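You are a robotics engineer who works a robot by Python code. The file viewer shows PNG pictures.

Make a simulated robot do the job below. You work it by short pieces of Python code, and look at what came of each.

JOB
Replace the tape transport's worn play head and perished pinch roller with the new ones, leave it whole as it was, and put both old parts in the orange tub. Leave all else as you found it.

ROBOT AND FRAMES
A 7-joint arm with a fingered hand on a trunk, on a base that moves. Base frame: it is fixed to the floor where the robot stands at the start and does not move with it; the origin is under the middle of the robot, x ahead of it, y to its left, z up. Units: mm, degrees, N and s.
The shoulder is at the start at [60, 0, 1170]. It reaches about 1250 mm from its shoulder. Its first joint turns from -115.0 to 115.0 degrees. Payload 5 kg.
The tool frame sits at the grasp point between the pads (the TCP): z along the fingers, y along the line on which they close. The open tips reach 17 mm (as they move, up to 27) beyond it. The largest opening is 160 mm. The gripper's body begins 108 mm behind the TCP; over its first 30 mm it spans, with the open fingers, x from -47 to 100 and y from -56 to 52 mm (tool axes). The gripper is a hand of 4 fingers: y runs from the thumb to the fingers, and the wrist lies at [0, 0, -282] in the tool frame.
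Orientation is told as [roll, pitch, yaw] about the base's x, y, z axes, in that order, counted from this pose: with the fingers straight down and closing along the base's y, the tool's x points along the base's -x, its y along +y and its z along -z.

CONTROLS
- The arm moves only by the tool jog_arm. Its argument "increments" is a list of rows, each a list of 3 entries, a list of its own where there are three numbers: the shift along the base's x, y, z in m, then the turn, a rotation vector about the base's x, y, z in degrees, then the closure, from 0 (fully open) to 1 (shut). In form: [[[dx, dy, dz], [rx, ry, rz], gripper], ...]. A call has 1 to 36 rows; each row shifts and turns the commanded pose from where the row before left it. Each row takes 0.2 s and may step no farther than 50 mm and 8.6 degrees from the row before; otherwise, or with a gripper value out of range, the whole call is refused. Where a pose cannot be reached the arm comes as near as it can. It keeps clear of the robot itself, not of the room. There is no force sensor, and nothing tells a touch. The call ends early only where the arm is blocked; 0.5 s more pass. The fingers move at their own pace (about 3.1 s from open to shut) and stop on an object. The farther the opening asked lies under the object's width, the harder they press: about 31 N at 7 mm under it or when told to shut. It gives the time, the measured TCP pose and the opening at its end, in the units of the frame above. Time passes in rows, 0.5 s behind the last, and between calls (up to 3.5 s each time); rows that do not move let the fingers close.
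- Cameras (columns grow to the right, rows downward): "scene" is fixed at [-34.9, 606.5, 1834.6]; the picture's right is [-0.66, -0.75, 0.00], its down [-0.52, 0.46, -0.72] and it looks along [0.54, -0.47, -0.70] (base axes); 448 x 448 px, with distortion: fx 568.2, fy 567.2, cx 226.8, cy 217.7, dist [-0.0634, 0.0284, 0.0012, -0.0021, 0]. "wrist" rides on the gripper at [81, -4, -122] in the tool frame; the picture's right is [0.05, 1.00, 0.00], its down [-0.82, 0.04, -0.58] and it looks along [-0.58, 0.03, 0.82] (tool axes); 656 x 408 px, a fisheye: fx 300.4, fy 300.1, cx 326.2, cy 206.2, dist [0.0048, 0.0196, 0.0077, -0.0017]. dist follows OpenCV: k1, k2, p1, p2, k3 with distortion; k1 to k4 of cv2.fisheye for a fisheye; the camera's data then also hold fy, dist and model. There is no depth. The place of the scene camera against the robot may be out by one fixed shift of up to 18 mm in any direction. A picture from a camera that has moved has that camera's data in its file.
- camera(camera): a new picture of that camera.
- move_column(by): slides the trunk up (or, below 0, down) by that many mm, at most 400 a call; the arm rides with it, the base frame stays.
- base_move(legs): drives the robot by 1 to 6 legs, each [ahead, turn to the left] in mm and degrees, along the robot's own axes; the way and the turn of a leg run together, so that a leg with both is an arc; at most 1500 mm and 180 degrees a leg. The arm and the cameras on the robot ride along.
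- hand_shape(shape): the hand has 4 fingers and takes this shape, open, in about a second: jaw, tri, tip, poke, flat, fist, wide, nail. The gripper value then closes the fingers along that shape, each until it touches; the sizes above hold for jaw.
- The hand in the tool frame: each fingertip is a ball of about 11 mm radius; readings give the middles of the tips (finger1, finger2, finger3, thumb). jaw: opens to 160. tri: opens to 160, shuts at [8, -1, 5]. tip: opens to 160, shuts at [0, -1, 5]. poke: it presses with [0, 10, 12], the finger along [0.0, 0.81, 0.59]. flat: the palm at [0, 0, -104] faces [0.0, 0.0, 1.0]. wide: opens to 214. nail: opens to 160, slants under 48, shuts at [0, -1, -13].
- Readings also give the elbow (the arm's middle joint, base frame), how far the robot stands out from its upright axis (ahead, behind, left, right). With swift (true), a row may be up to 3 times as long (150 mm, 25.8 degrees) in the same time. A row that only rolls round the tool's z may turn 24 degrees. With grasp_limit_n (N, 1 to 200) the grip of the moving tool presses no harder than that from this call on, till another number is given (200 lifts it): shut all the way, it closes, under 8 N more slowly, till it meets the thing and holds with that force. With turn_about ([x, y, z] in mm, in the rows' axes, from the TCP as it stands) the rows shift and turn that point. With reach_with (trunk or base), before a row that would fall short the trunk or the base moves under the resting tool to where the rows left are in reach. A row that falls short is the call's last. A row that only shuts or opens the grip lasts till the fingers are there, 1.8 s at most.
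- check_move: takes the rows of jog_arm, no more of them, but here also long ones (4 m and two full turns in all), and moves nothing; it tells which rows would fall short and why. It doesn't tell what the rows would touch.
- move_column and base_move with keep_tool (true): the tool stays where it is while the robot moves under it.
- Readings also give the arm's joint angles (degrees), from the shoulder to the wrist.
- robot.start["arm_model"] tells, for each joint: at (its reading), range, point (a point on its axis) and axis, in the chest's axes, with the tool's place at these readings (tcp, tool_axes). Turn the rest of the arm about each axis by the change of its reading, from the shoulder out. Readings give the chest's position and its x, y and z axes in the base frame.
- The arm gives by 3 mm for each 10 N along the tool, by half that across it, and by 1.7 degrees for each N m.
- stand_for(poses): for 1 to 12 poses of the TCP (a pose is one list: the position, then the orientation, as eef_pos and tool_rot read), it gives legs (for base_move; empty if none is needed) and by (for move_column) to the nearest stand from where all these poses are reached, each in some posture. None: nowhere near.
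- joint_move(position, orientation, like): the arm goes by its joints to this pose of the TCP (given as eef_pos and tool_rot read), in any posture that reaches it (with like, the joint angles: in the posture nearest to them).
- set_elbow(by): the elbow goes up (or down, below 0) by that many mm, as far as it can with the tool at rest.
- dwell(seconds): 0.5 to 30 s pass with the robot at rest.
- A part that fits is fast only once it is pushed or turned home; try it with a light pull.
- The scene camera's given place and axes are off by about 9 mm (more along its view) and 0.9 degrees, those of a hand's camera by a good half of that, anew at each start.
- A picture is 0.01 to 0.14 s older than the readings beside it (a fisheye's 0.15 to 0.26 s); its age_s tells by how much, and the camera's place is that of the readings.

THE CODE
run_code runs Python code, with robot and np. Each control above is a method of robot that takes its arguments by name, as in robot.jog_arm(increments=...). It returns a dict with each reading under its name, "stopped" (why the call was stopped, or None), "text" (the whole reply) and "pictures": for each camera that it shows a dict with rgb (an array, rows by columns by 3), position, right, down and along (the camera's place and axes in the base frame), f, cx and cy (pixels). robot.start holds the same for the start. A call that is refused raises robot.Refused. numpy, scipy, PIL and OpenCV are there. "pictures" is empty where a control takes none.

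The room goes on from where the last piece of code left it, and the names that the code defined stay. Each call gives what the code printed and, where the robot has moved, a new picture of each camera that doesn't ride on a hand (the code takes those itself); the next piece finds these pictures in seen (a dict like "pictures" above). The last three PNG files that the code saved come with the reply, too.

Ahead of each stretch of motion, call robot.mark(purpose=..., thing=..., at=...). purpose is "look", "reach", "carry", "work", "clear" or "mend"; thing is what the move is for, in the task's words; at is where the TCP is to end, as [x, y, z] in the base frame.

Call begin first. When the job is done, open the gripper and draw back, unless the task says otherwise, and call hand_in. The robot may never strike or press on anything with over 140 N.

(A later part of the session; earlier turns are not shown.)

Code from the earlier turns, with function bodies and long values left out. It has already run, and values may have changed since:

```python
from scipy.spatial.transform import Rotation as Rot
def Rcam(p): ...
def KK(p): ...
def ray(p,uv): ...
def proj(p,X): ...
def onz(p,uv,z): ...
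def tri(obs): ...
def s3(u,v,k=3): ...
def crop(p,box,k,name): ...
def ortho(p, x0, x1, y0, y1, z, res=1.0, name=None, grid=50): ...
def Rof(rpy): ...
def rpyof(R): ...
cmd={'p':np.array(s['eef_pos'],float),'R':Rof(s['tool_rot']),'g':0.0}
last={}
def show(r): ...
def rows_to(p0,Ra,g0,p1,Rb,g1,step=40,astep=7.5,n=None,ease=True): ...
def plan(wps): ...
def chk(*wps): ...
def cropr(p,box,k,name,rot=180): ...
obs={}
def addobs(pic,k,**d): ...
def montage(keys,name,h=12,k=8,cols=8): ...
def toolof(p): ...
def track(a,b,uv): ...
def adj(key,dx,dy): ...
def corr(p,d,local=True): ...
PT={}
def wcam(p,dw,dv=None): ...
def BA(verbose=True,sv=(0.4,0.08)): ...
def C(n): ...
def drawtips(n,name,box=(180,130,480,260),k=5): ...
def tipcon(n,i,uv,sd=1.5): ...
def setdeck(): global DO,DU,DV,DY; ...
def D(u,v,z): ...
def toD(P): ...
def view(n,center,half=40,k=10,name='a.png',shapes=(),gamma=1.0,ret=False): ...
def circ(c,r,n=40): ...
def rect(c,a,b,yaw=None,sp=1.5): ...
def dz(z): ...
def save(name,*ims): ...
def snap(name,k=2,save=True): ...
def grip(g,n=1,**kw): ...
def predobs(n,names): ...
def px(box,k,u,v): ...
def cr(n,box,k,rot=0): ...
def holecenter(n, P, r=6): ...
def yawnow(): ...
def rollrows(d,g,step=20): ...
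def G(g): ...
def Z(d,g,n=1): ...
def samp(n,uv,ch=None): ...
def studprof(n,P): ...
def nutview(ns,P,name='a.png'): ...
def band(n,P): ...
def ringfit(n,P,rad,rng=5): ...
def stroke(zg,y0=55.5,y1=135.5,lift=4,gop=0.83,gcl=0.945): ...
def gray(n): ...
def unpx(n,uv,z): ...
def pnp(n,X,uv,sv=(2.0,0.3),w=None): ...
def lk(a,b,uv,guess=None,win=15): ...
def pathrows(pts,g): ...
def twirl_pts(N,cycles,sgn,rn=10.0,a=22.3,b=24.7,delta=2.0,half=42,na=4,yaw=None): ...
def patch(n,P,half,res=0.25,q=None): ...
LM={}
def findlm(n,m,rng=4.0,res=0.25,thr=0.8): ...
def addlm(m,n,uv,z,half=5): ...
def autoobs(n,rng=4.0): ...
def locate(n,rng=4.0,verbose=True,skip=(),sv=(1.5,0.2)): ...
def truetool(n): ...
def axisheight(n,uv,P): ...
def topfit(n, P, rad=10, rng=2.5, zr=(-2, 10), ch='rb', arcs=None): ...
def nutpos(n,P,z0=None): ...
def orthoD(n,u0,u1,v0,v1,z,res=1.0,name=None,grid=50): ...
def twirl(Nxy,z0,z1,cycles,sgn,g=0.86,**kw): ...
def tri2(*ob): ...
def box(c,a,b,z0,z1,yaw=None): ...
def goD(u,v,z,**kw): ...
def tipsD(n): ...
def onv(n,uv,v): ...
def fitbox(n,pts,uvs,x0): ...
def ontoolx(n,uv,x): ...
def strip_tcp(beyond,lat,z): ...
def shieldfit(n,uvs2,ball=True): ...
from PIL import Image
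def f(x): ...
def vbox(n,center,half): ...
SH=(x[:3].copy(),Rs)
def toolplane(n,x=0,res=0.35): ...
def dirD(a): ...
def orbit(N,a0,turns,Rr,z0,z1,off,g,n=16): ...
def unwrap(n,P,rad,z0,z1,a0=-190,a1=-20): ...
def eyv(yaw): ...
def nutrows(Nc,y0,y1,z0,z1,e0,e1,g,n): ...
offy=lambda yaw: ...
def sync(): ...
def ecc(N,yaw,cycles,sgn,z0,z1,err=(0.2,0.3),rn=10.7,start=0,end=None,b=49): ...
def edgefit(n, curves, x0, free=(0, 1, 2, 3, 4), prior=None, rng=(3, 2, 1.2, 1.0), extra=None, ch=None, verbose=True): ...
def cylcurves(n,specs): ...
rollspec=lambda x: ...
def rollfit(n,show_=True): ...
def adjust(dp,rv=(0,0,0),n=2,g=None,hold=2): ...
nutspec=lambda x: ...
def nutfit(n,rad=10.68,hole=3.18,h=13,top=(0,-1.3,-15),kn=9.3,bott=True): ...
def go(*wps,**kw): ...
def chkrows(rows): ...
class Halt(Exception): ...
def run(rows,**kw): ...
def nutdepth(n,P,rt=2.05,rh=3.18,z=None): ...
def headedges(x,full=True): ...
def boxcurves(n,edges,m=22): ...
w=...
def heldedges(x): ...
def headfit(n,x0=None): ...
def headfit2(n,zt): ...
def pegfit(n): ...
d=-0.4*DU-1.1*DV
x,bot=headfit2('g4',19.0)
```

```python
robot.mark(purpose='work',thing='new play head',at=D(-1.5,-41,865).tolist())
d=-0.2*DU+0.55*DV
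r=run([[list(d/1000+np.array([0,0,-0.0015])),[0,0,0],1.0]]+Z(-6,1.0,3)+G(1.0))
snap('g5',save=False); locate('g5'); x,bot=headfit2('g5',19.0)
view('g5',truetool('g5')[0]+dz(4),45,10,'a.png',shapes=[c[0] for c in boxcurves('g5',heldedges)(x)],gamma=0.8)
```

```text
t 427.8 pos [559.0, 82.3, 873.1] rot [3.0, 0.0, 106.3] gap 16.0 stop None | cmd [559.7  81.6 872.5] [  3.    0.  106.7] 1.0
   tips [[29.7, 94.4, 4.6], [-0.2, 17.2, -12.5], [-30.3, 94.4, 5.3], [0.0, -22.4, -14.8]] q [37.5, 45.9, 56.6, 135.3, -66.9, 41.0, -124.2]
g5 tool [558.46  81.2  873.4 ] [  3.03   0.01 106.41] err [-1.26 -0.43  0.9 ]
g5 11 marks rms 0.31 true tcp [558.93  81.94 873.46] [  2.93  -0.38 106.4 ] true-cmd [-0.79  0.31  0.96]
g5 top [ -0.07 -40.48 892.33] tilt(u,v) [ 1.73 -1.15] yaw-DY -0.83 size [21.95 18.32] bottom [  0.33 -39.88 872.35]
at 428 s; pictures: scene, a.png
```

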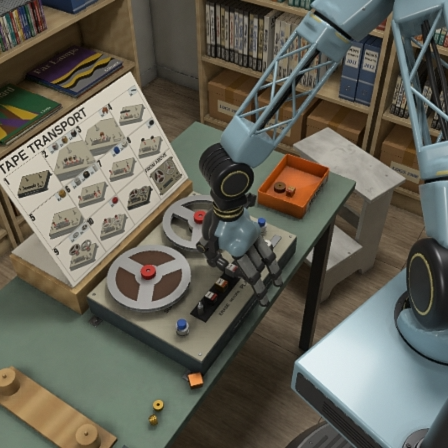

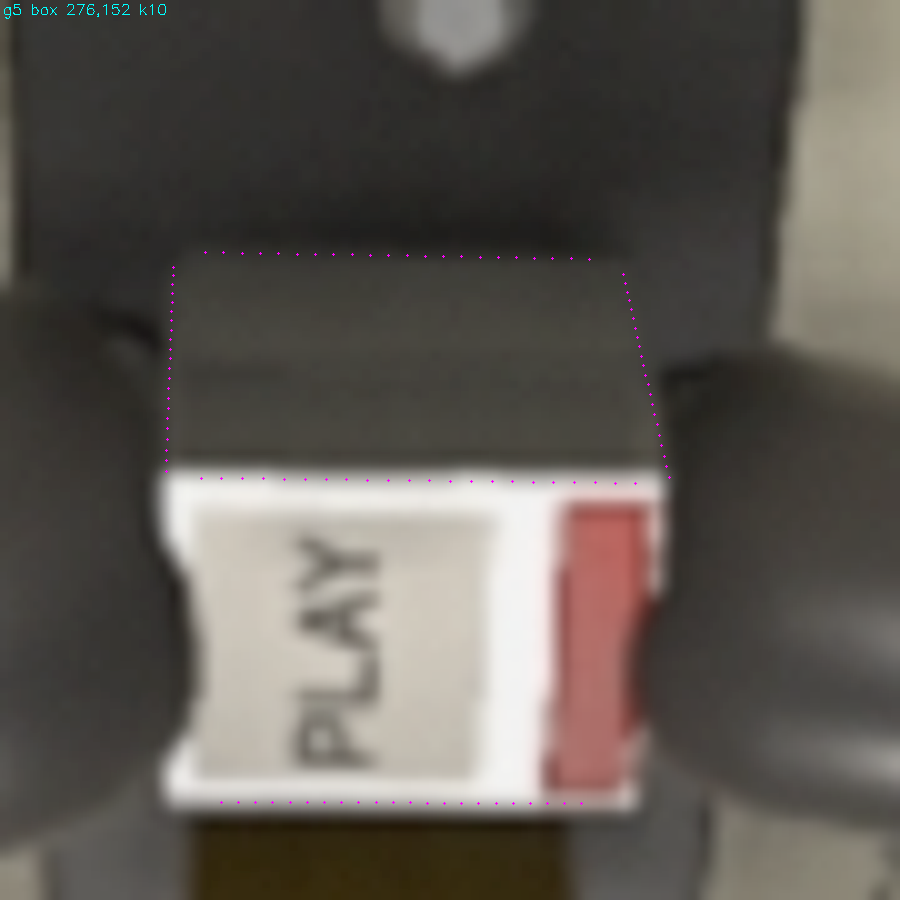

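```python
r=run([[list(-0.25*DV/1000+np.array([0,0,-0.003])),[0,0,0],1.0]]+Z(-8.5,1.0,4)+G(1.0))
snap('g6',save=False); locate('g6')
def headz(n):
    def ed(x):
        a,b=10.8,x[7]/2
        return [((-a+1.5,-b,0),(a-1.5,-b,0)),((-a+2.5,b,0),(a-2.5,b,0))]
    x=edgefit(n,boxcurves(n,ed),[*D(0,-41,885.5),0,0,DY,21.6,17.8],free=(2,7),rng=(4,3,2,1.2,1),verbose=False); print(n,'head top z if on the peg line %.2f'%x[2],'width %.2f'%x[7]); return x[2]
for n in('o1','o2','g5','g6'): headz(n)
view('g6',truetool('g6')[0]+dz(4),45,10,'a.png',shapes=box(D(0,-41,0),21.6,17.8,865.5,885.5),gamma=0.8)
```

```text
t 429.1 pos [559.0, 81.2, 864.8] rot [2.9, 0.0, 106.5] gap 16.4 stop None | cmd [559.8  81.4 861. ] [  3.    0.  106.7] 1.0
   tips [[29.7, 94.4, 4.6], [-0.2, 17.2, -12.5], [-29.7, 94.3, 5.1], [0.0, -22.4, -14.8]] q [36.6, 46.6, 55.3, 135.3, -68.5, 40.3, -123.1]
g6 tool [559.87  81.88 864.57] [  2.92   0.08 106.47] err [0.08 0.5  3.57]
g6 9 marks rms 0.27 true tcp [559.24  82.19 865.44] [  3.25  -0.13 106.54] true-cmd [-0.55  0.8   4.44]
o1 head top z if on the peg line 885.44 width 17.81
o2 head top z if on the peg line 885.54 width 17.94
g5 head top z if on the peg line 884.63 width 18.90
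g6 head top z if on the peg line 885.90 width 18.12
at 429 s; pictures: scene, a.png
```

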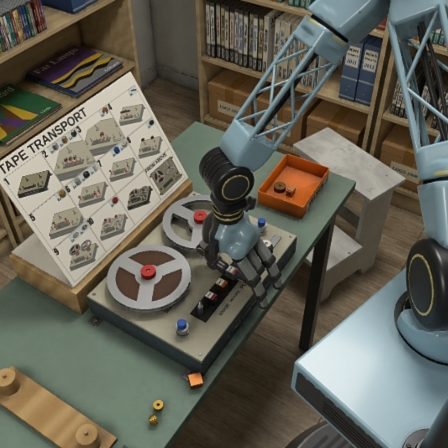

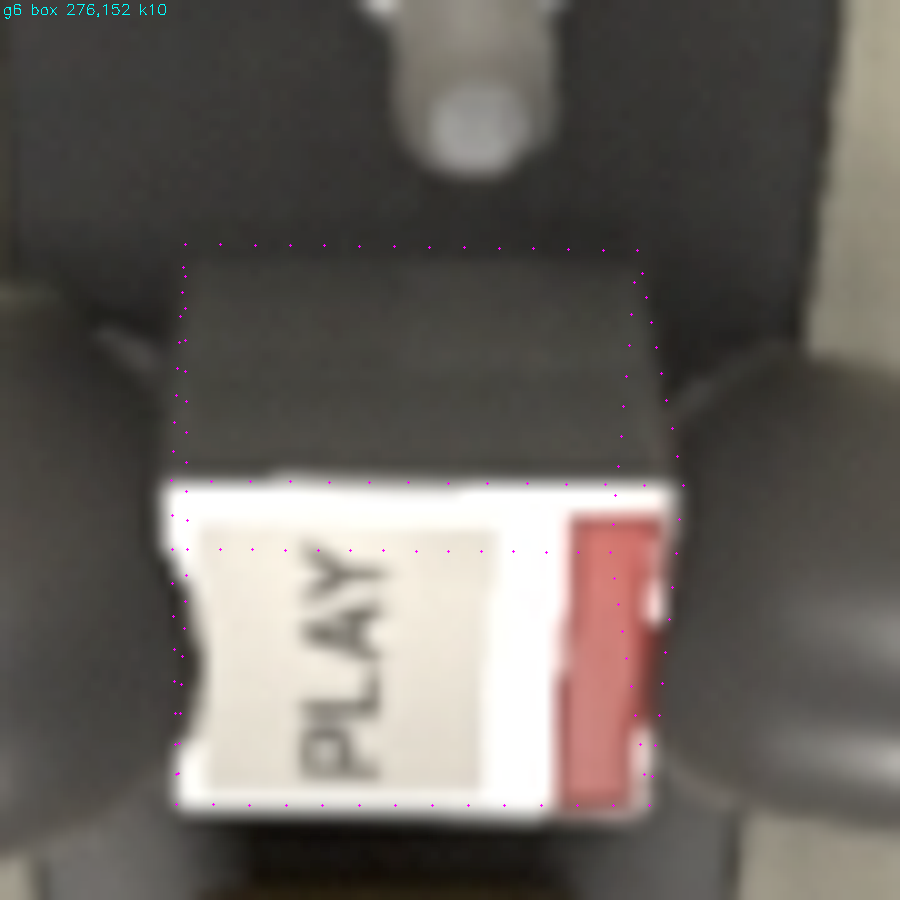

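```python
r=run(Z(-3,1.0,2)+G(1.0))
snap('g7',save=False); locate('g7'); headz('g7')
r=run(Z(9,1.0,3)+G(1.0))
snap('g8',save=False); locate('g8'); headz('g8')
a=view('g7',D(0,-41,880),36,10,shapes=box(D(0,-41,0),21.6,17.8,865.5,885.5),gamma=0.8,ret=True)
b=view('g8',D(0,-41,880),36,10,shapes=box(D(0,-41,0),21.6,17.8,865.5,885.5),gamma=0.8,ret=True)
Image.fromarray(np.hstack([a,b])).save('a.png')
```

```text
t 430.0 pos [558.8, 82.5, 864.3] rot [2.6, 0.0, 106.5] gap 17.4 stop None | cmd [559.8  81.4 858. ] [  3.    0.  106.7] 1.0
   tips [[29.7, 94.4, 4.6], [-0.2, 17.2, -12.5], [-29.7, 94.3, 5.1], [0.7, -21.4, -15.5]] q [36.4, 46.6, 55.1, 135.3, -68.8, 40.1, -122.9]
g7 tool [559.18  80.98 864.23] [  2.74   0.02 106.56] err [-0.61 -0.41  6.23]
g7 10 marks rms 0.30 true tcp [559.38  82.31 863.25] [  2.68  -0.47 106.5 ] true-cmd [-0.41  0.92  5.25]
g7 head top z if on the peg line 884.50 width 18.03
t 430.9 pos [558.4, 82.7, 864.1] rot [3.0, 0.0, 106.5] gap 15.1 stop None | cmd [559.8  81.4 867. ] [  3.    0.  106.7] 1.0
   tips [[29.7, 94.4, 4.6], [0.6, 15.6, -13.3], [-29.7, 94.3, 5.1], [-0.6, -21.7, -15.0]] q [37.0, 46.7, 55.8, 135.3, -68.4, 40.7, -123.1]
g8 tool [559.13  80.73 867.16] [  2.96   0.02 106.55] err [-0.66 -0.66  0.16]
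g8 10 marks rms 0.27 true tcp [558.88  82.13 864.31] [  2.82  -0.46 106.52] true-cmd [-0.91  0.74 -2.69]
g8 head top z if on the peg line 884.63 width 18.08
at 431 s; pictures: scene, a.png
```

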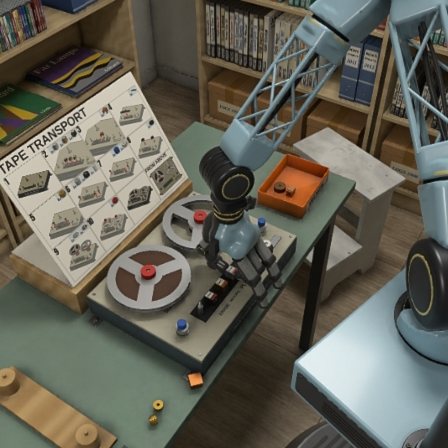

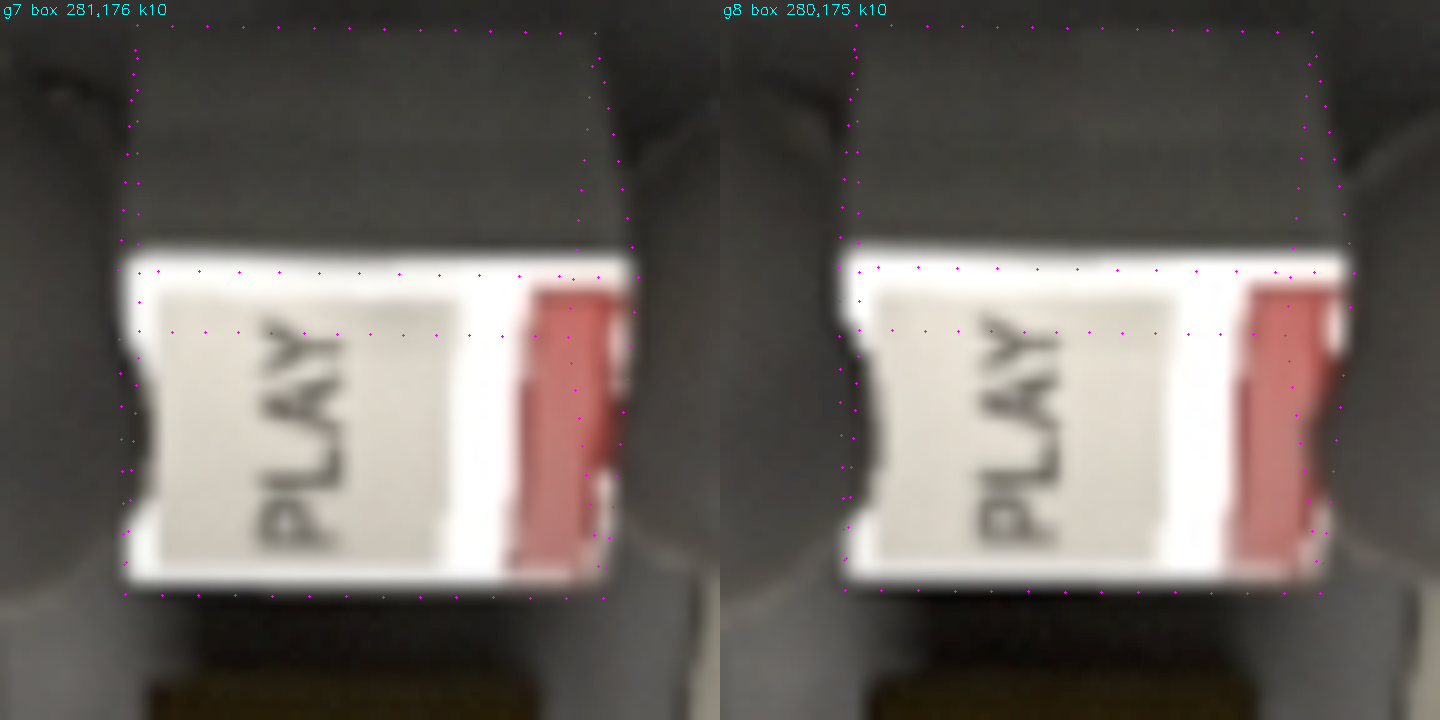

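```python
robot.mark(purpose='clear',thing='new play head',at=D(-1.5,-41,895).tolist())
r=run([[[0,0,-0.002],[0,0,0],0.9]]+G(0.78)+Z(27,0.78,4)+G(0.78)*2)
snap('g9'); locate('g9')
def topz(n,v,wd=17.8):
    def ed(x):
        a,b=10.8,x[7]/2
        return [((-a+1.5,-b,0),(a-1.5,-b,0)),((-a+2.5,b,0),(a-2.5,b,0))]
    x=edgefit(n,boxcurves(n,ed),[*D(0,v,885.5),0,0,DY,21.6,wd],free=(2,7),rng=(3,2,1.2,1),verbose=False); return round(x[2],2),round(x[7],2)
for n in('o1','o2','g6','g7','g8','g9'): print(n,'play',topz(n,-41),'rec',topz(n,0))
a=view('o1',D(0,-25,880),(40,55),8,shapes=box(D(0,-41,0),21.6,17.8,865.5,885.5)+box(D(0,0,0),21.6,17.8,865.5,885.5),gamma=0.7,ret=True)
b=view('g9',D(0,-25,880),(40,55),8,shapes=box(D(0,-41,0),21.6,17.8,865.5,885.5)+box(D(0,0,0),21.6,17.8,865.5,885.5),gamma=0.7,ret=True)
Image.fromarray(np.hstack([a,b])).save('a.png')
```

```text
t 433.6 pos [559.6, 80.8, 892.5] rot [3.0, 0.0, 106.4] gap 35.4 stop None | cmd [559.8  81.4 892. ] [  3.    0.  106.7] 0.78
   tips [[30.0, 121.9, -12.3], [0.2, 27.8, -11.8], [-30.2, 125.0, -15.4], [0.3, -31.6, -14.4]] q [39.5, 44.3, 59.3, 135.4, -63.9, 42.2, -126.5]
g9 tool [558.79  79.63 893.69] [  2.83  -0.01 106.46] err [-1.   -1.75  1.69]
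g9 11 marks rms 0.26 true tcp [558.42  80.92 892.32] [  2.83  -0.46 106.42] true-cmd [-1.37 -0.47  0.32]
o1 play (np.float64(885.44), np.float64(17.81)) rec (np.float64(886.03), np.float64(17.9))
o2 play (np.float64(885.53), np.float64(17.94)) rec (np.float64(885.71), np.float64(17.83))
g6 play (np.float64(885.9), np.float64(18.12)) rec (np.float64(885.12), np.float64(17.92))
g7 play (np.float64(884.49), np.float64(18.04)) rec (np.float64(885.35), np.float64(18.68))
g8 play (np.float64(884.62), np.float64(18.07)) rec (np.float64(885.33), np.float64(18.68))
g9 play (np.float64(884.0), np.float64(18.09)) rec (np.float64(885.2), np.float64(17.7))
at 434 s; pictures: scene, g9.png, a.png
```

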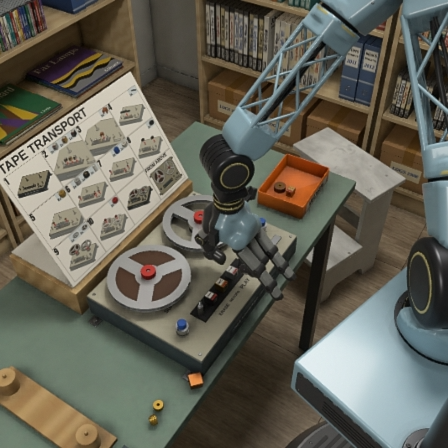

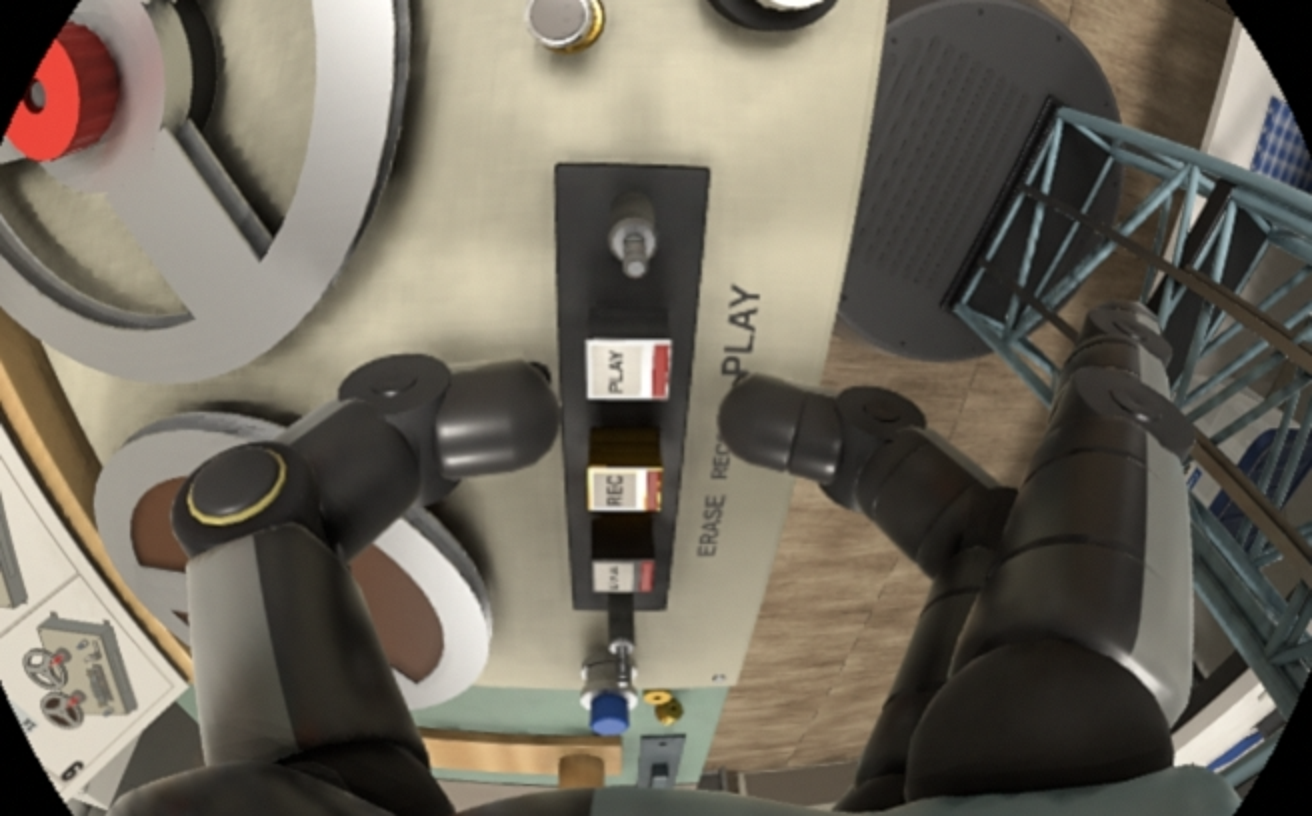

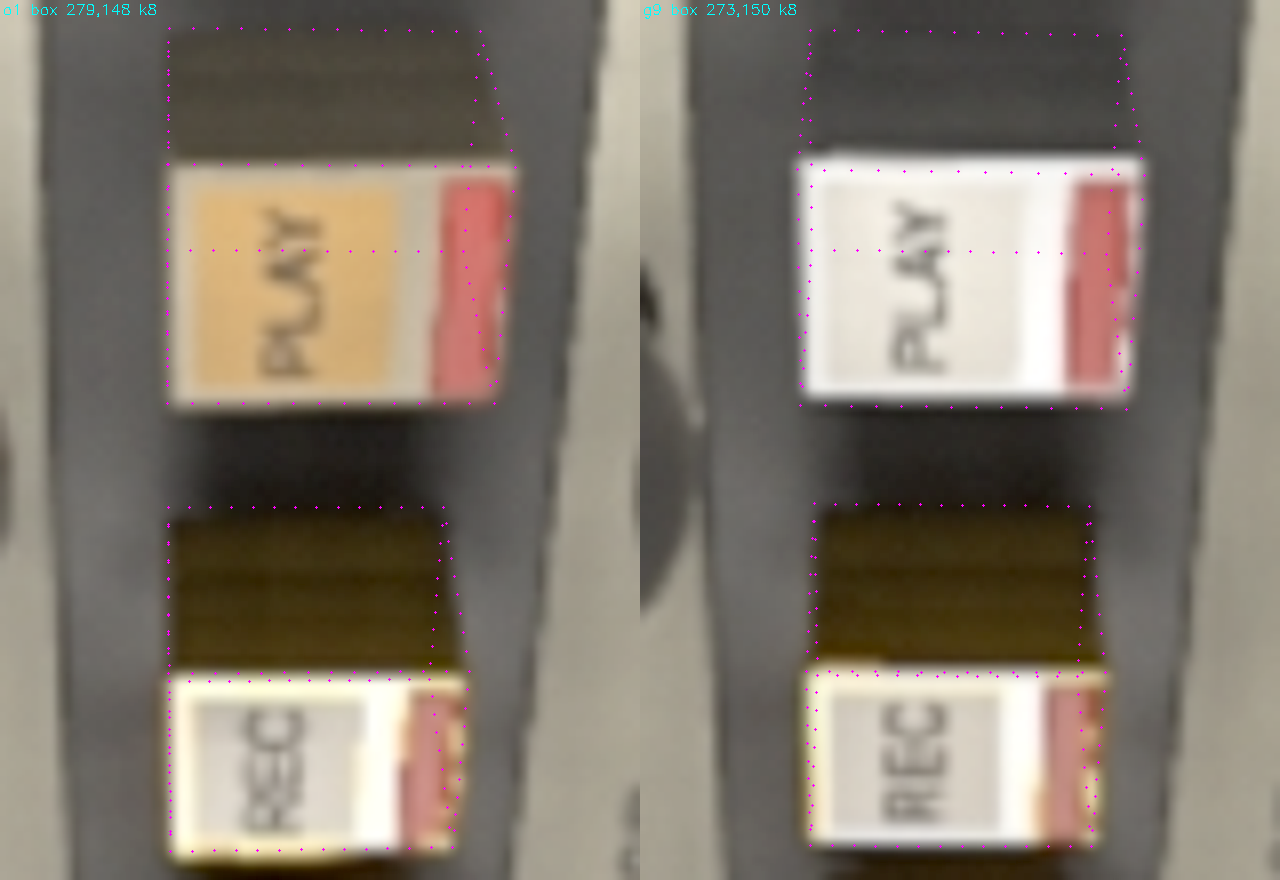

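```python
for n in('o1','g9','g3'):
    out=[]
    for m in LM:
        u=obs[(n,m)] if n in LM[m]['refs'] else findlm(n,m,2.5)
        if u is not None: out.append((m,np.round(u-proj(C(n),PT[m]),2).tolist()))
    print(n,out)
ims=[orthoD(n,40,240,-230,-20,888,0.3,grid=0) for n in('o1','g9')]
Image.fromarray(np.hstack(ims)).save('a.png')
```

```text
o1 [('scFL', [-0.03, 0.31]), ('bpRB', [-0.17, 0.0]), ('bpRF', [0.18, 0.11]), ('rw1', [-0.16, -0.18]), ('rw2', [0.14, 0.5]), ('tAY', [-0.05, -0.04]), ('rl3', [0.31, -0.51]), ('rl4', [-0.17, 0.07]), ('tE1', [0.08, 0.03]), ('tSE', [0.15, -0.27]), ('blueL', [-0.18, 0.12])]
g9 [('scFL', [-0.09, 0.59]), ('bpRB', [0.5, 0.07]), ('bpRF', [0.19, 0.13]), ('rw1', [-0.16, 0.64]), ('rw2', [-0.42, 0.03]), ('tAY', [-0.17, -0.3]), ('rl4', [0.15, -0.27]), ('tE1', [-0.01, -0.13]), ('tSE', [0.0, -0.25]), ('tRE', [-0.02, -0.21]), ('blueL', [0.03, 0.17])]
g3 [('scFL', [-0.08, 0.58]), ('bpRB', [0.61, -0.01]), ('bpRF', [0.14, 0.32]), ('rw1', [-0.25, 0.96]), ('rw2', [-0.42, -0.1]), ('tAY', [-0.21, -0.34]), ('rl4', [0.34, -0.18]), ('tE1', [-0.03, -0.16]), ('tSE', [0.08, -0.51]), ('blueL', [0.0, 0.02])]
at 434 s; pictures: a.png
```

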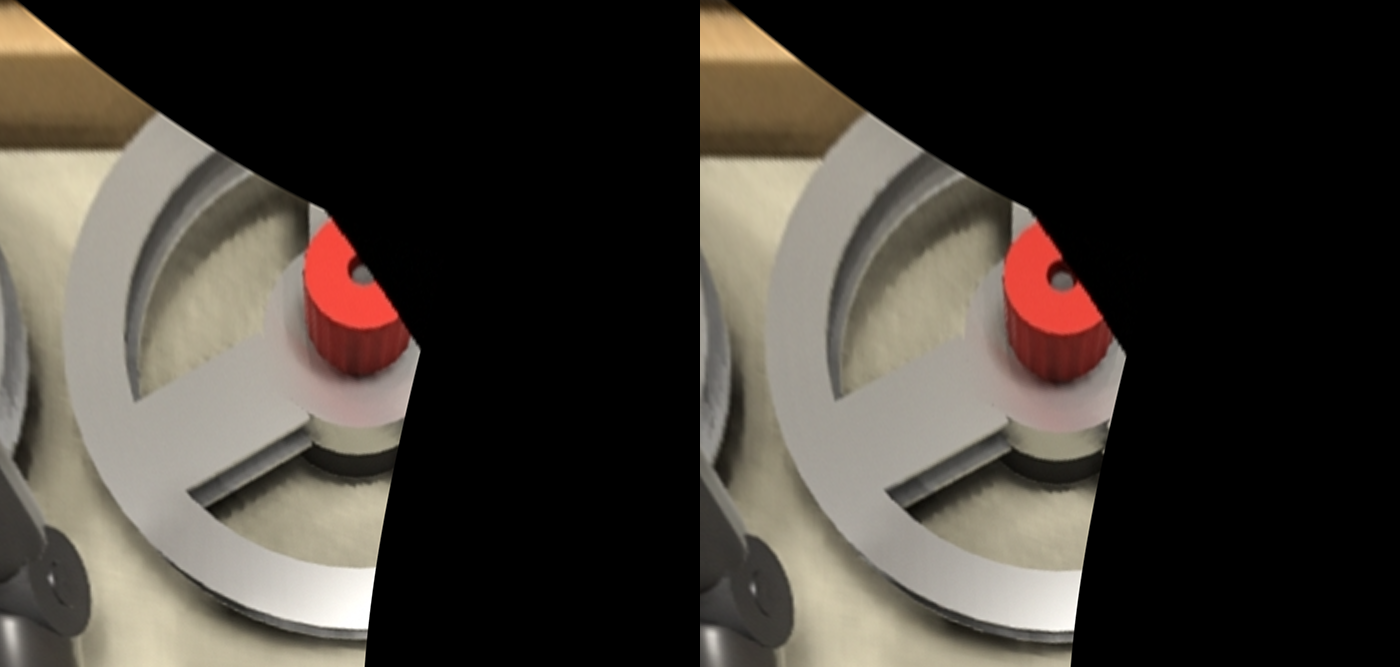

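```python
for m in('rw1','rw2'): LM.pop(m)
locate('g9'); print('play',topz('g9',-41),'rec',topz('g9',0))
cS,Rs=SH; us=Rs.apply([1,0,0]); ysh=np.degrees(np.arctan2(us[1],us[0]))
RS=Rs.as_matrix()@Rot.from_euler('z',-ysh,degrees=True).as_matrix()@Rof([4.5,0,ysh+90]); print(rpyof(RS))
TS=cS+Rs.apply([-21.6,0,-1.2])-RS@np.array([0,20,-11.7]); print(TS,toD(TS))
w=[dict(p=cmd['p']+dz(30),n=2,ease=False),goD(-45,120,925,rot=[4,0,135],g=0.79,n=6,ease=False),dict(p=TS+dz(70),R=RS,n=6)]
chk(*w,dict(p=TS))
```

```text
g9 9 marks rms 0.08 true tcp [558.63  80.87 893.36] [  2.86  -0.07 106.48] true-cmd [-1.16 -0.52  1.36]
play (np.float64(884.76), np.float64(18.06)) rec (np.float64(885.78), np.float64(17.61))
[  4.53145602   6.72584071 155.76275764]
[438.14176349 283.12514184 807.0444261 ] [-62.19782011 185.98284576 807.0444261 ]
17 every row is in reach
fingertips at the last pose, as now bent (base frame): [[413.0, 162.0, 833.0], [425.0, 259.0, 822.0], [357.0, 184.0, 829.0], [450.0, 313.0, 819.0]]
at 434 s; pictures: scene
```

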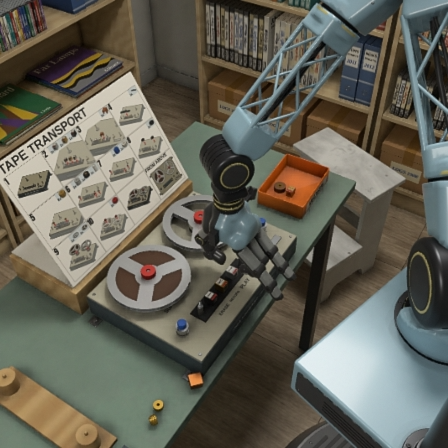

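```python
robot.mark(purpose='reach',thing='head shield',at=TS.tolist())
r=go(*w); run(G(0.79)*2)
snap('s1'); locate('s1',rng=4); print(tipsD('s1'))
shp=lambda c,Rs:[Rs.apply(p-dz(0))+c for p in box([0,0,0],24.6,23.4,-19,0,yaw=0)]
view('s1',cS-dz(8),45,10,'a.png',shapes=shp(cS,Rs)+[circ(PT['scFL'],3),rect(D(85.25,-30.25,861),297.5,399.5,sp=2)],gamma=0.7)
```

```text
t 437.1 pos [437.5, 282.4, 877.1] rot [4.9, 7.0, 155.5] gap 34.0 stop None | cmd [438.1 283.1 877. ] [  4.5   6.7 155.8] 0.79
   tips [[29.8, 125.0, -14.4], [0.2, 26.1, -11.6], [-30.4, 124.3, -14.7], [0.3, -30.5, -14.4]] q [4.0, 48.1, 61.1, 138.4, -75.8, 50.9, -127.7]
t 437.6 pos [437.8, 282.5, 877.5] rot [4.8, 7.0, 155.5] gap 34.0 stop None | cmd [438.1 283.1 877. ] [  4.5   6.7 155.8] 0.79
   tips [[29.8, 125.0, -14.4], [0.2, 26.1, -11.6], [-30.4, 124.3, -14.7], [0.3, -30.5, -14.4]] q [4.1, 48.0, 61.1, 138.4, -75.8, 50.8, -127.8]
s1 tool [437.71 282.78 878.29] [  4.66   7.02 155.51] err [-0.43 -0.35  1.25]
s1 too few marks []
[[-80.2, 167.8, 891.9], [-42.9, 210.4, 890.1]]
at 438 s; pictures: scene, s1.png, a.png
```

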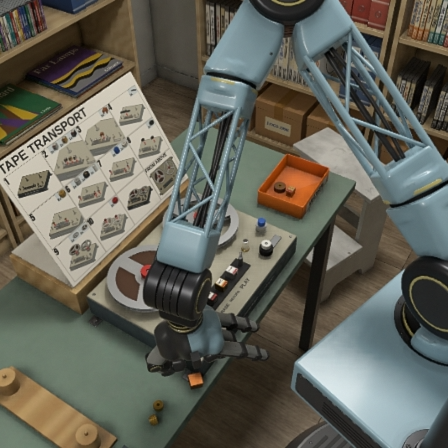

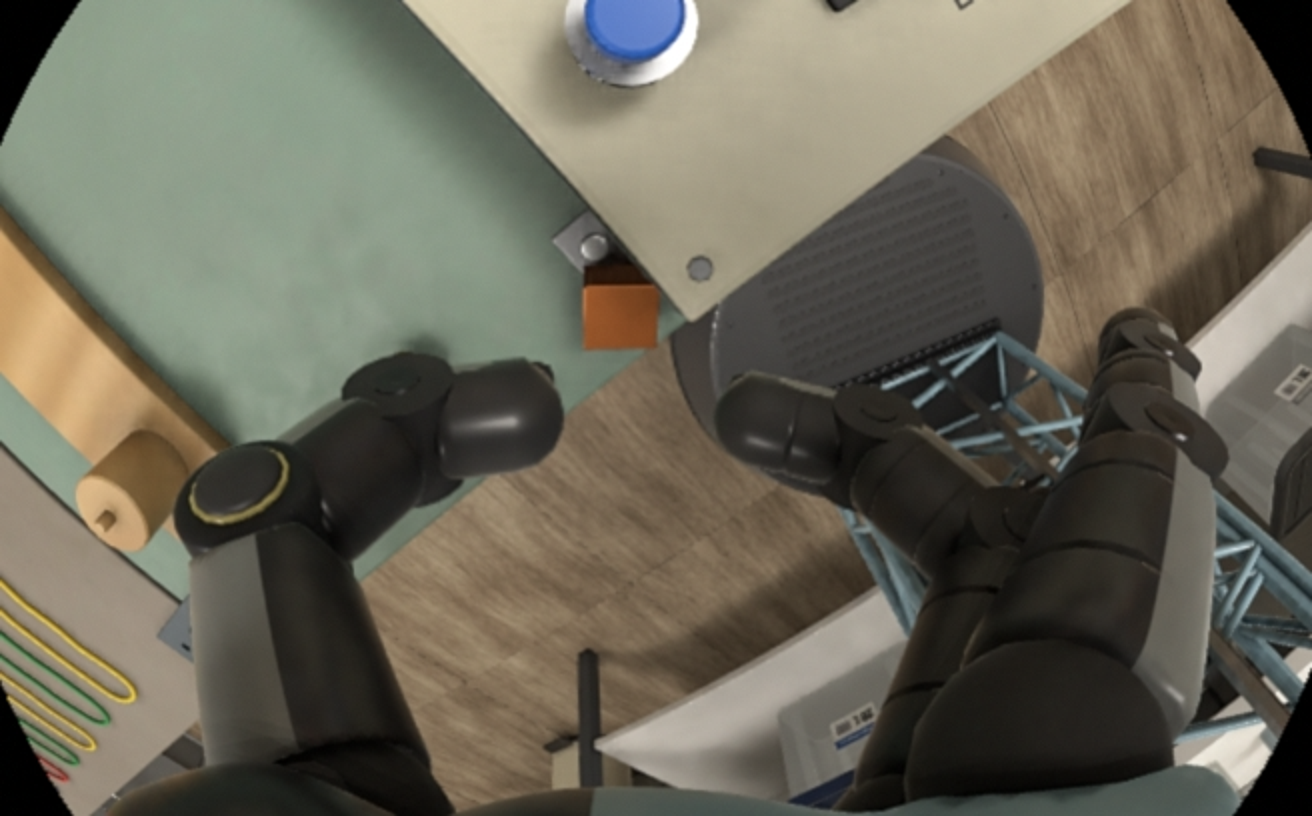

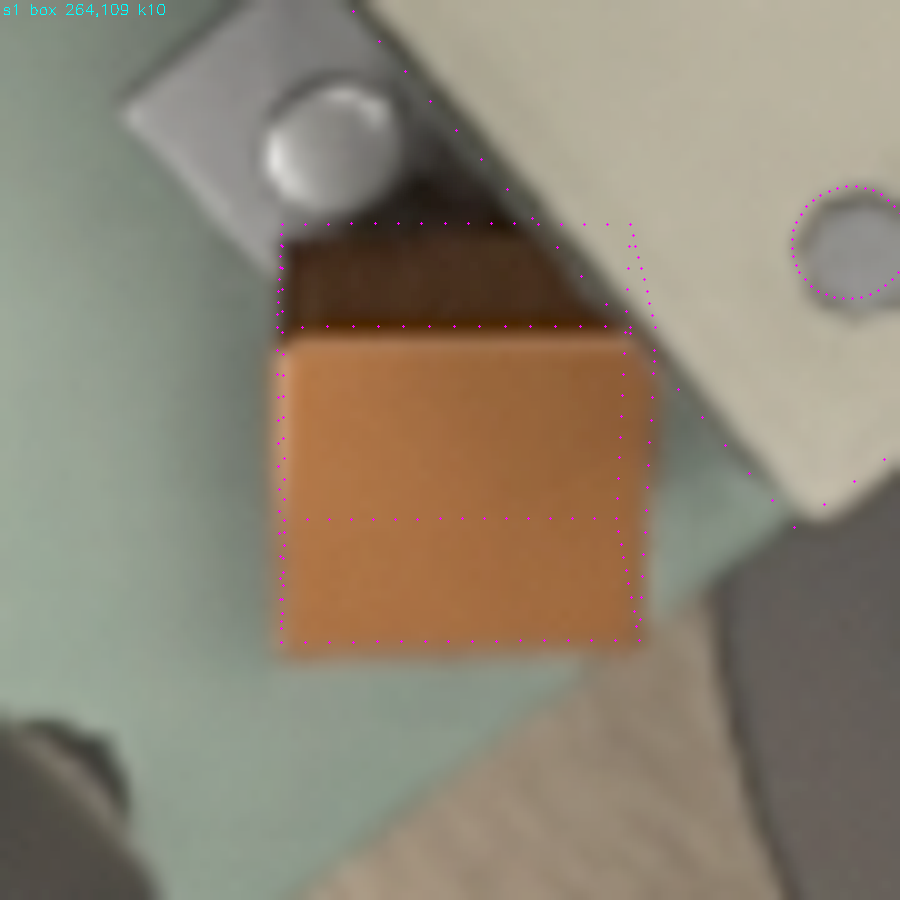

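```python
ex=np.array([np.cos(np.radians(155.8)),np.sin(np.radians(155.8)),0])
r=go(dict(p=TS+0.6*ex+np.array([0.3,0.4,-0.6]),n=9)); run(G(0.79)*2)
snap('s2'); print(tipsD('s2'))
view('s2',cS-dz(4),50,9,'a.png',shapes=shp(cS,Rs),gamma=0.7)
t,R=truetool('s2'); print('tips in shield frame',[np.round(Rs.inv().apply(t+R@np.array(x)-cS),1) for x in (last['fingertips'][1],last['fingertips'][3])], last['eef_pos'],t)
```

```text
t 439.9 pos [437.4, 283.2, 806.9] rot [4.9, 7.0, 155.4] gap 34.0 stop None | cmd [437.9 283.8 806.4] [  4.5   6.7 155.8] 0.79
   tips [[29.8, 125.0, -14.4], [0.2, 26.1, -11.6], [-30.4, 124.3, -14.7], [0.3, -30.5, -14.4]] q [-1.0, 55.8, 53.1, 137.0, -87.3, 49.8, -119.9]
t 440.4 pos [437.3, 283.3, 807.4] rot [4.8, 7.0, 155.5] gap 34.0 stop None | cmd [437.9 283.8 806.4] [  4.5   6.7 155.8] 0.79
   tips [[29.8, 125.0, -14.4], [0.2, 26.1, -11.6], [-30.4, 124.3, -14.7], [0.3, -30.5, -14.4]] q [-1.0, 55.7, 53.1, 137.1, -87.3, 49.8, -119.9]
s2 tool [439.56 284.23 808.45] [  4.62   6.96 155.41] err [1.67 0.46 2.  ]
[[-78.0, 168.6, 822.0], [-40.7, 211.3, 820.3]]
tips in shield frame [array([-26.1,  -1. ,   0.5]), array([30.6, -1.4, -1.2])] [437.3, 283.3, 807.4] [439.56024208 284.23222922 808.44639248]
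at 440 s; pictures: scene, s2.png, a.png
```

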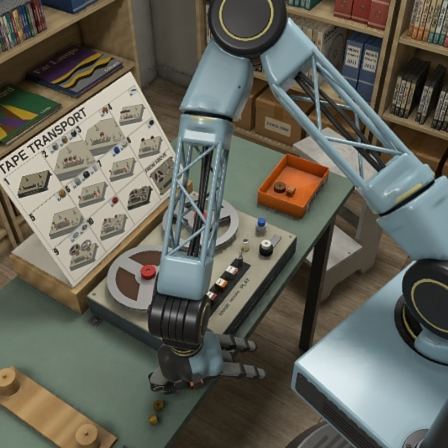

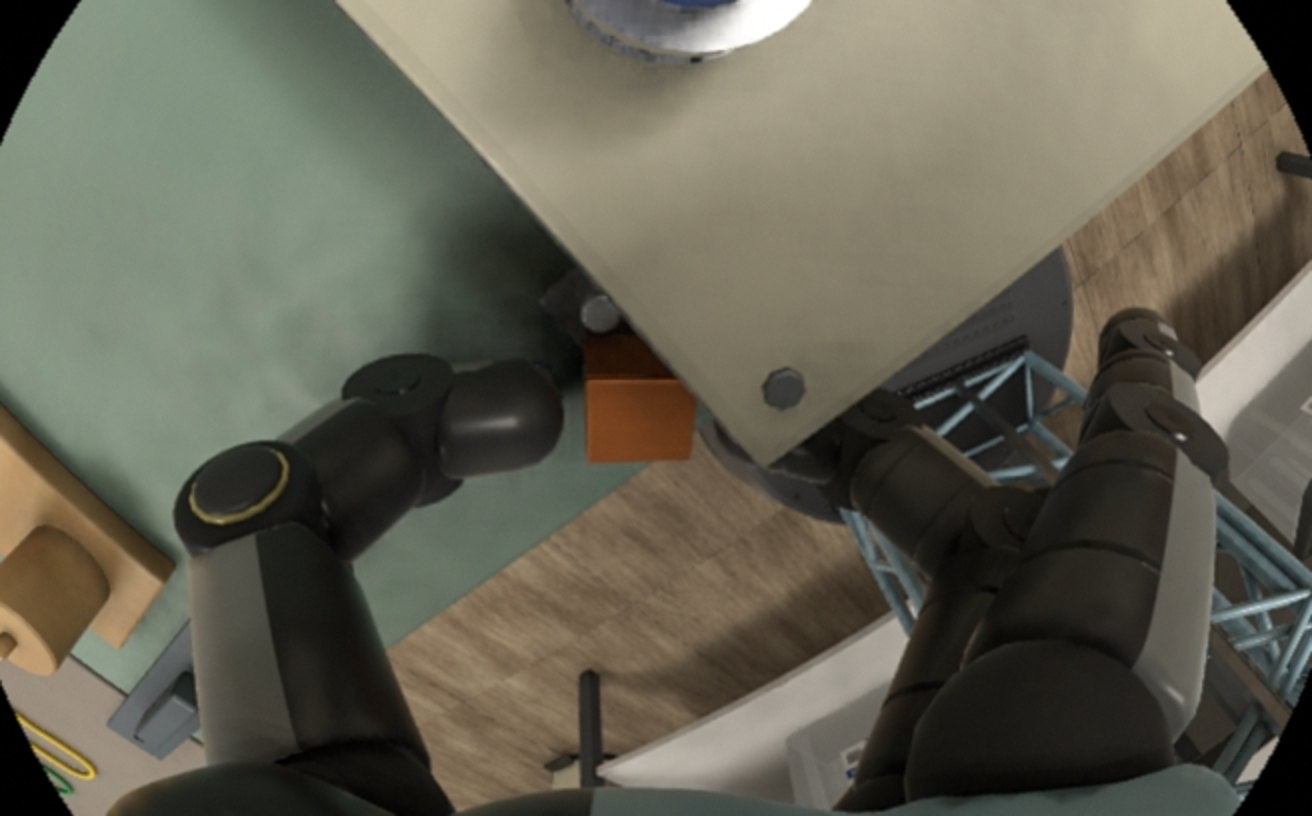

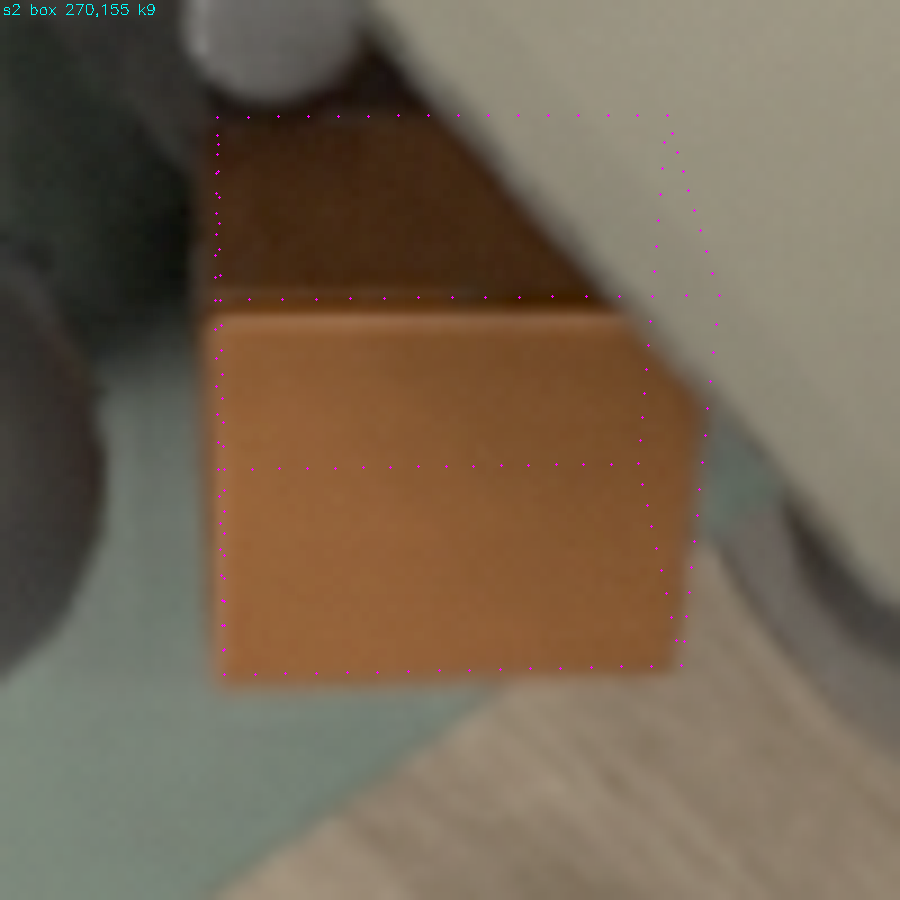

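```python
def shedges(a,b,front=(-10,10),right=(-11,11),back=(-10,10),h=None):
    e=[((right[0],-b/2,0),(right[1],-b/2,0)),((-a/2+1.2,b/2,0),(a/2-1.2,b/2,0)),((a/2,back[0],0),(a/2,back[1],0)),((-a/2,front[0],0),(-a/2,front[1],0))]
    return e
for n in('h1','h2','h3'):
    locate(n,verbose=False)
    x=edgefit(n,boxcurves(n,lambda x:shedges(x[6],x[7])),[*D(1.3,-40.9,887.2),0,0,DY,24.6,23.4],free=(0,1,5,6,7),rng=(2,1.2,1),verbose=False); print(n,np.round(toD(x[:3]),2),np.round(x[5:],2))
tl=Rs*Rot.from_euler('z',-ysh,degrees=True); rv=tl.as_rotvec(degrees=True)
res={}
for n in('s1','s2'):
    for dzz in(-2,0,2):
        x=edgefit(n,boxcurves(n,lambda x:shedges(x[6],x[7],front=(-3,10),right=(-6,11))),[*(cS+dz(dzz)+(0.7*dzz*ex if n=='s2' else 0.4*dzz*ex)*-1),rv[0],rv[1],ysh,24.6,23.4],free=(0,1,5,6,7),rng=(3,2,1.2,1),verbose=False)
        t,R=truetool(n); print(n,dzz,np.round(toD(x[:3]),2),np.round(x[5:],2),'in tool',np.round(R.T@(x[:3]-t),2))
```

```text
h1 [  1.42 -40.8  887.2 ] [16.31 24.17 23.4 ]
h2 [  1.42 -40.91 887.2 ] [16.38 24.27 23.51]
h3 [  1.42 -40.54 887.2 ] [16.1  24.26 23.62]
s1 -2 [-63.03 190.03 819.38] [66.71 25.25 24.17] in tool [-10.2   -7.73  57.67]
s1 0 [-62.44 189.64 821.38] [66.86 24.97 23.91] in tool [-9.27 -7.67 55.77]
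s1 2 [-61.85 189.26 823.38] [66.87 24.7  23.66] in tool [-8.33 -7.6  53.86]
s2 -2 [-63.2  190.35 819.38] [65.77 25.15 23.73] in tool [ -3.09  -0.13 -11.44]
s2 0 [-62.23 189.75 821.38] [65.77 24.74 23.33] in tool [ -1.73  -0.16 -13.29]
s2 2 [-61.27 189.15 823.38] [65.75 24.34 22.95] in tool [ -0.38  -0.19 -15.15]
at 440 s; pictures: none, as the robot has not moved
```

```python
d=1.1*eyv(155.8)+0.9*ex+dz(-0.2)
r=run([[list(d/1000),[0,0,0],0.81]]+G(0.9)+G(0.9),grasp_limit_n=3)
snap('s3')
view('s3',cS-dz(4),50,9,'a.png',shapes=shp(cS,Rs),gamma=0.7)
```

```text
t 442.1 pos [436.6, 283.6, 806.6] rot [4.8, 7.0, 155.5] gap 21.4 stop None | cmd [436.6 283.1 806.2] [  4.5   6.7 155.8] 0.9
   tips [[30.0, 115.4, -6.4], [-0.8, 19.6, -11.9], [-30.5, 111.8, -4.4], [0.2, -24.8, -14.1]] q [-1.2, 55.7, 53.1, 137.3, -87.5, 49.8, -119.5]
s3 tool [436.42 282.82 807.43] [  4.75   7.   155.43] err [-0.21 -0.32  1.19]
at 442 s; pictures: scene, s3.png, a.png
```

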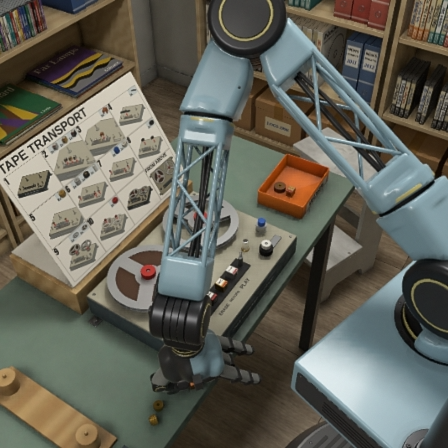

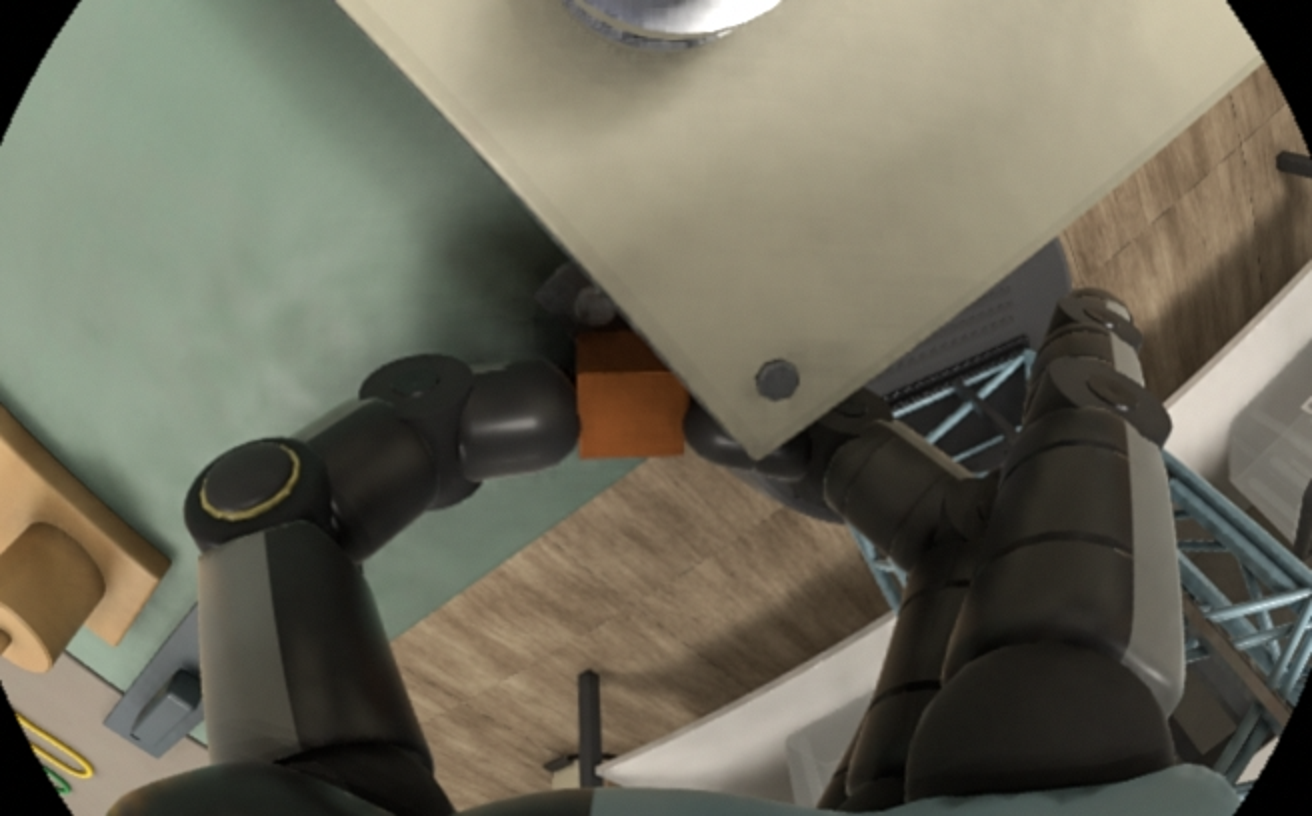

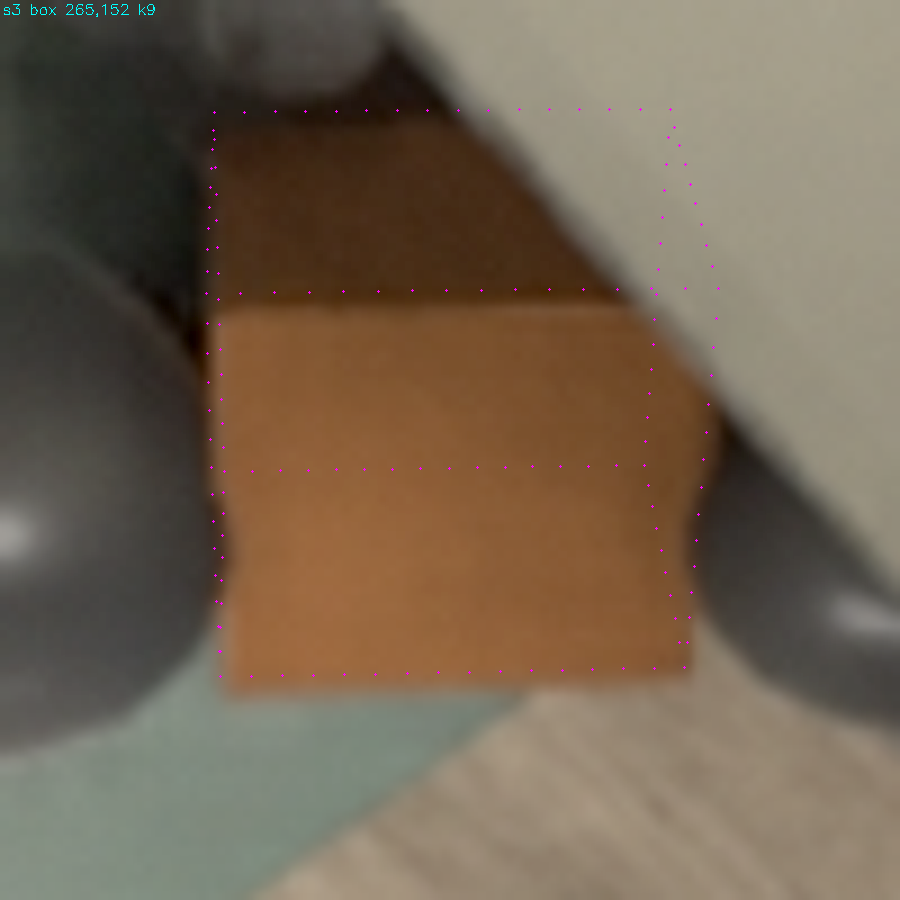

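```python
robot.mark(purpose='carry',thing='head shield',at=D(0,-41,873).tolist())
d=4*DV+1*DU+dz(16)
r=run([[list(d/3000),[0,0,0],0.9]]*3)
snap('s4',save=False)
a=view('s3',truetool('s3')[0]+dz(10),40,9,gamma=0.7,ret=True); b=view('s4',truetool('s4')[0]+dz(10),40,9,gamma=0.7,ret=True)
Image.fromarray(np.hstack([a,b])).save('a.png')
```

```text
t 443.1 pos [436.0, 287.5, 823.7] rot [4.8, 7.0, 155.5] gap 21.3 stop None | cmd [436.5 287.3 822.2] [  4.5   6.7 155.8] 0.9
   tips [[30.5, 110.2, -4.6], [-0.3, 19.6, -11.5], [-30.5, 111.8, -4.4], [0.2, -24.8, -14.1]] q [-0.7, 54.0, 54.8, 137.3, -84.6, 50.0, -121.2]
s4 tool [437.22 287.89 823.99] [  4.54   7.17 155.59] err [0.77 0.63 1.74]
at 443 s; pictures: scene, a.png
```

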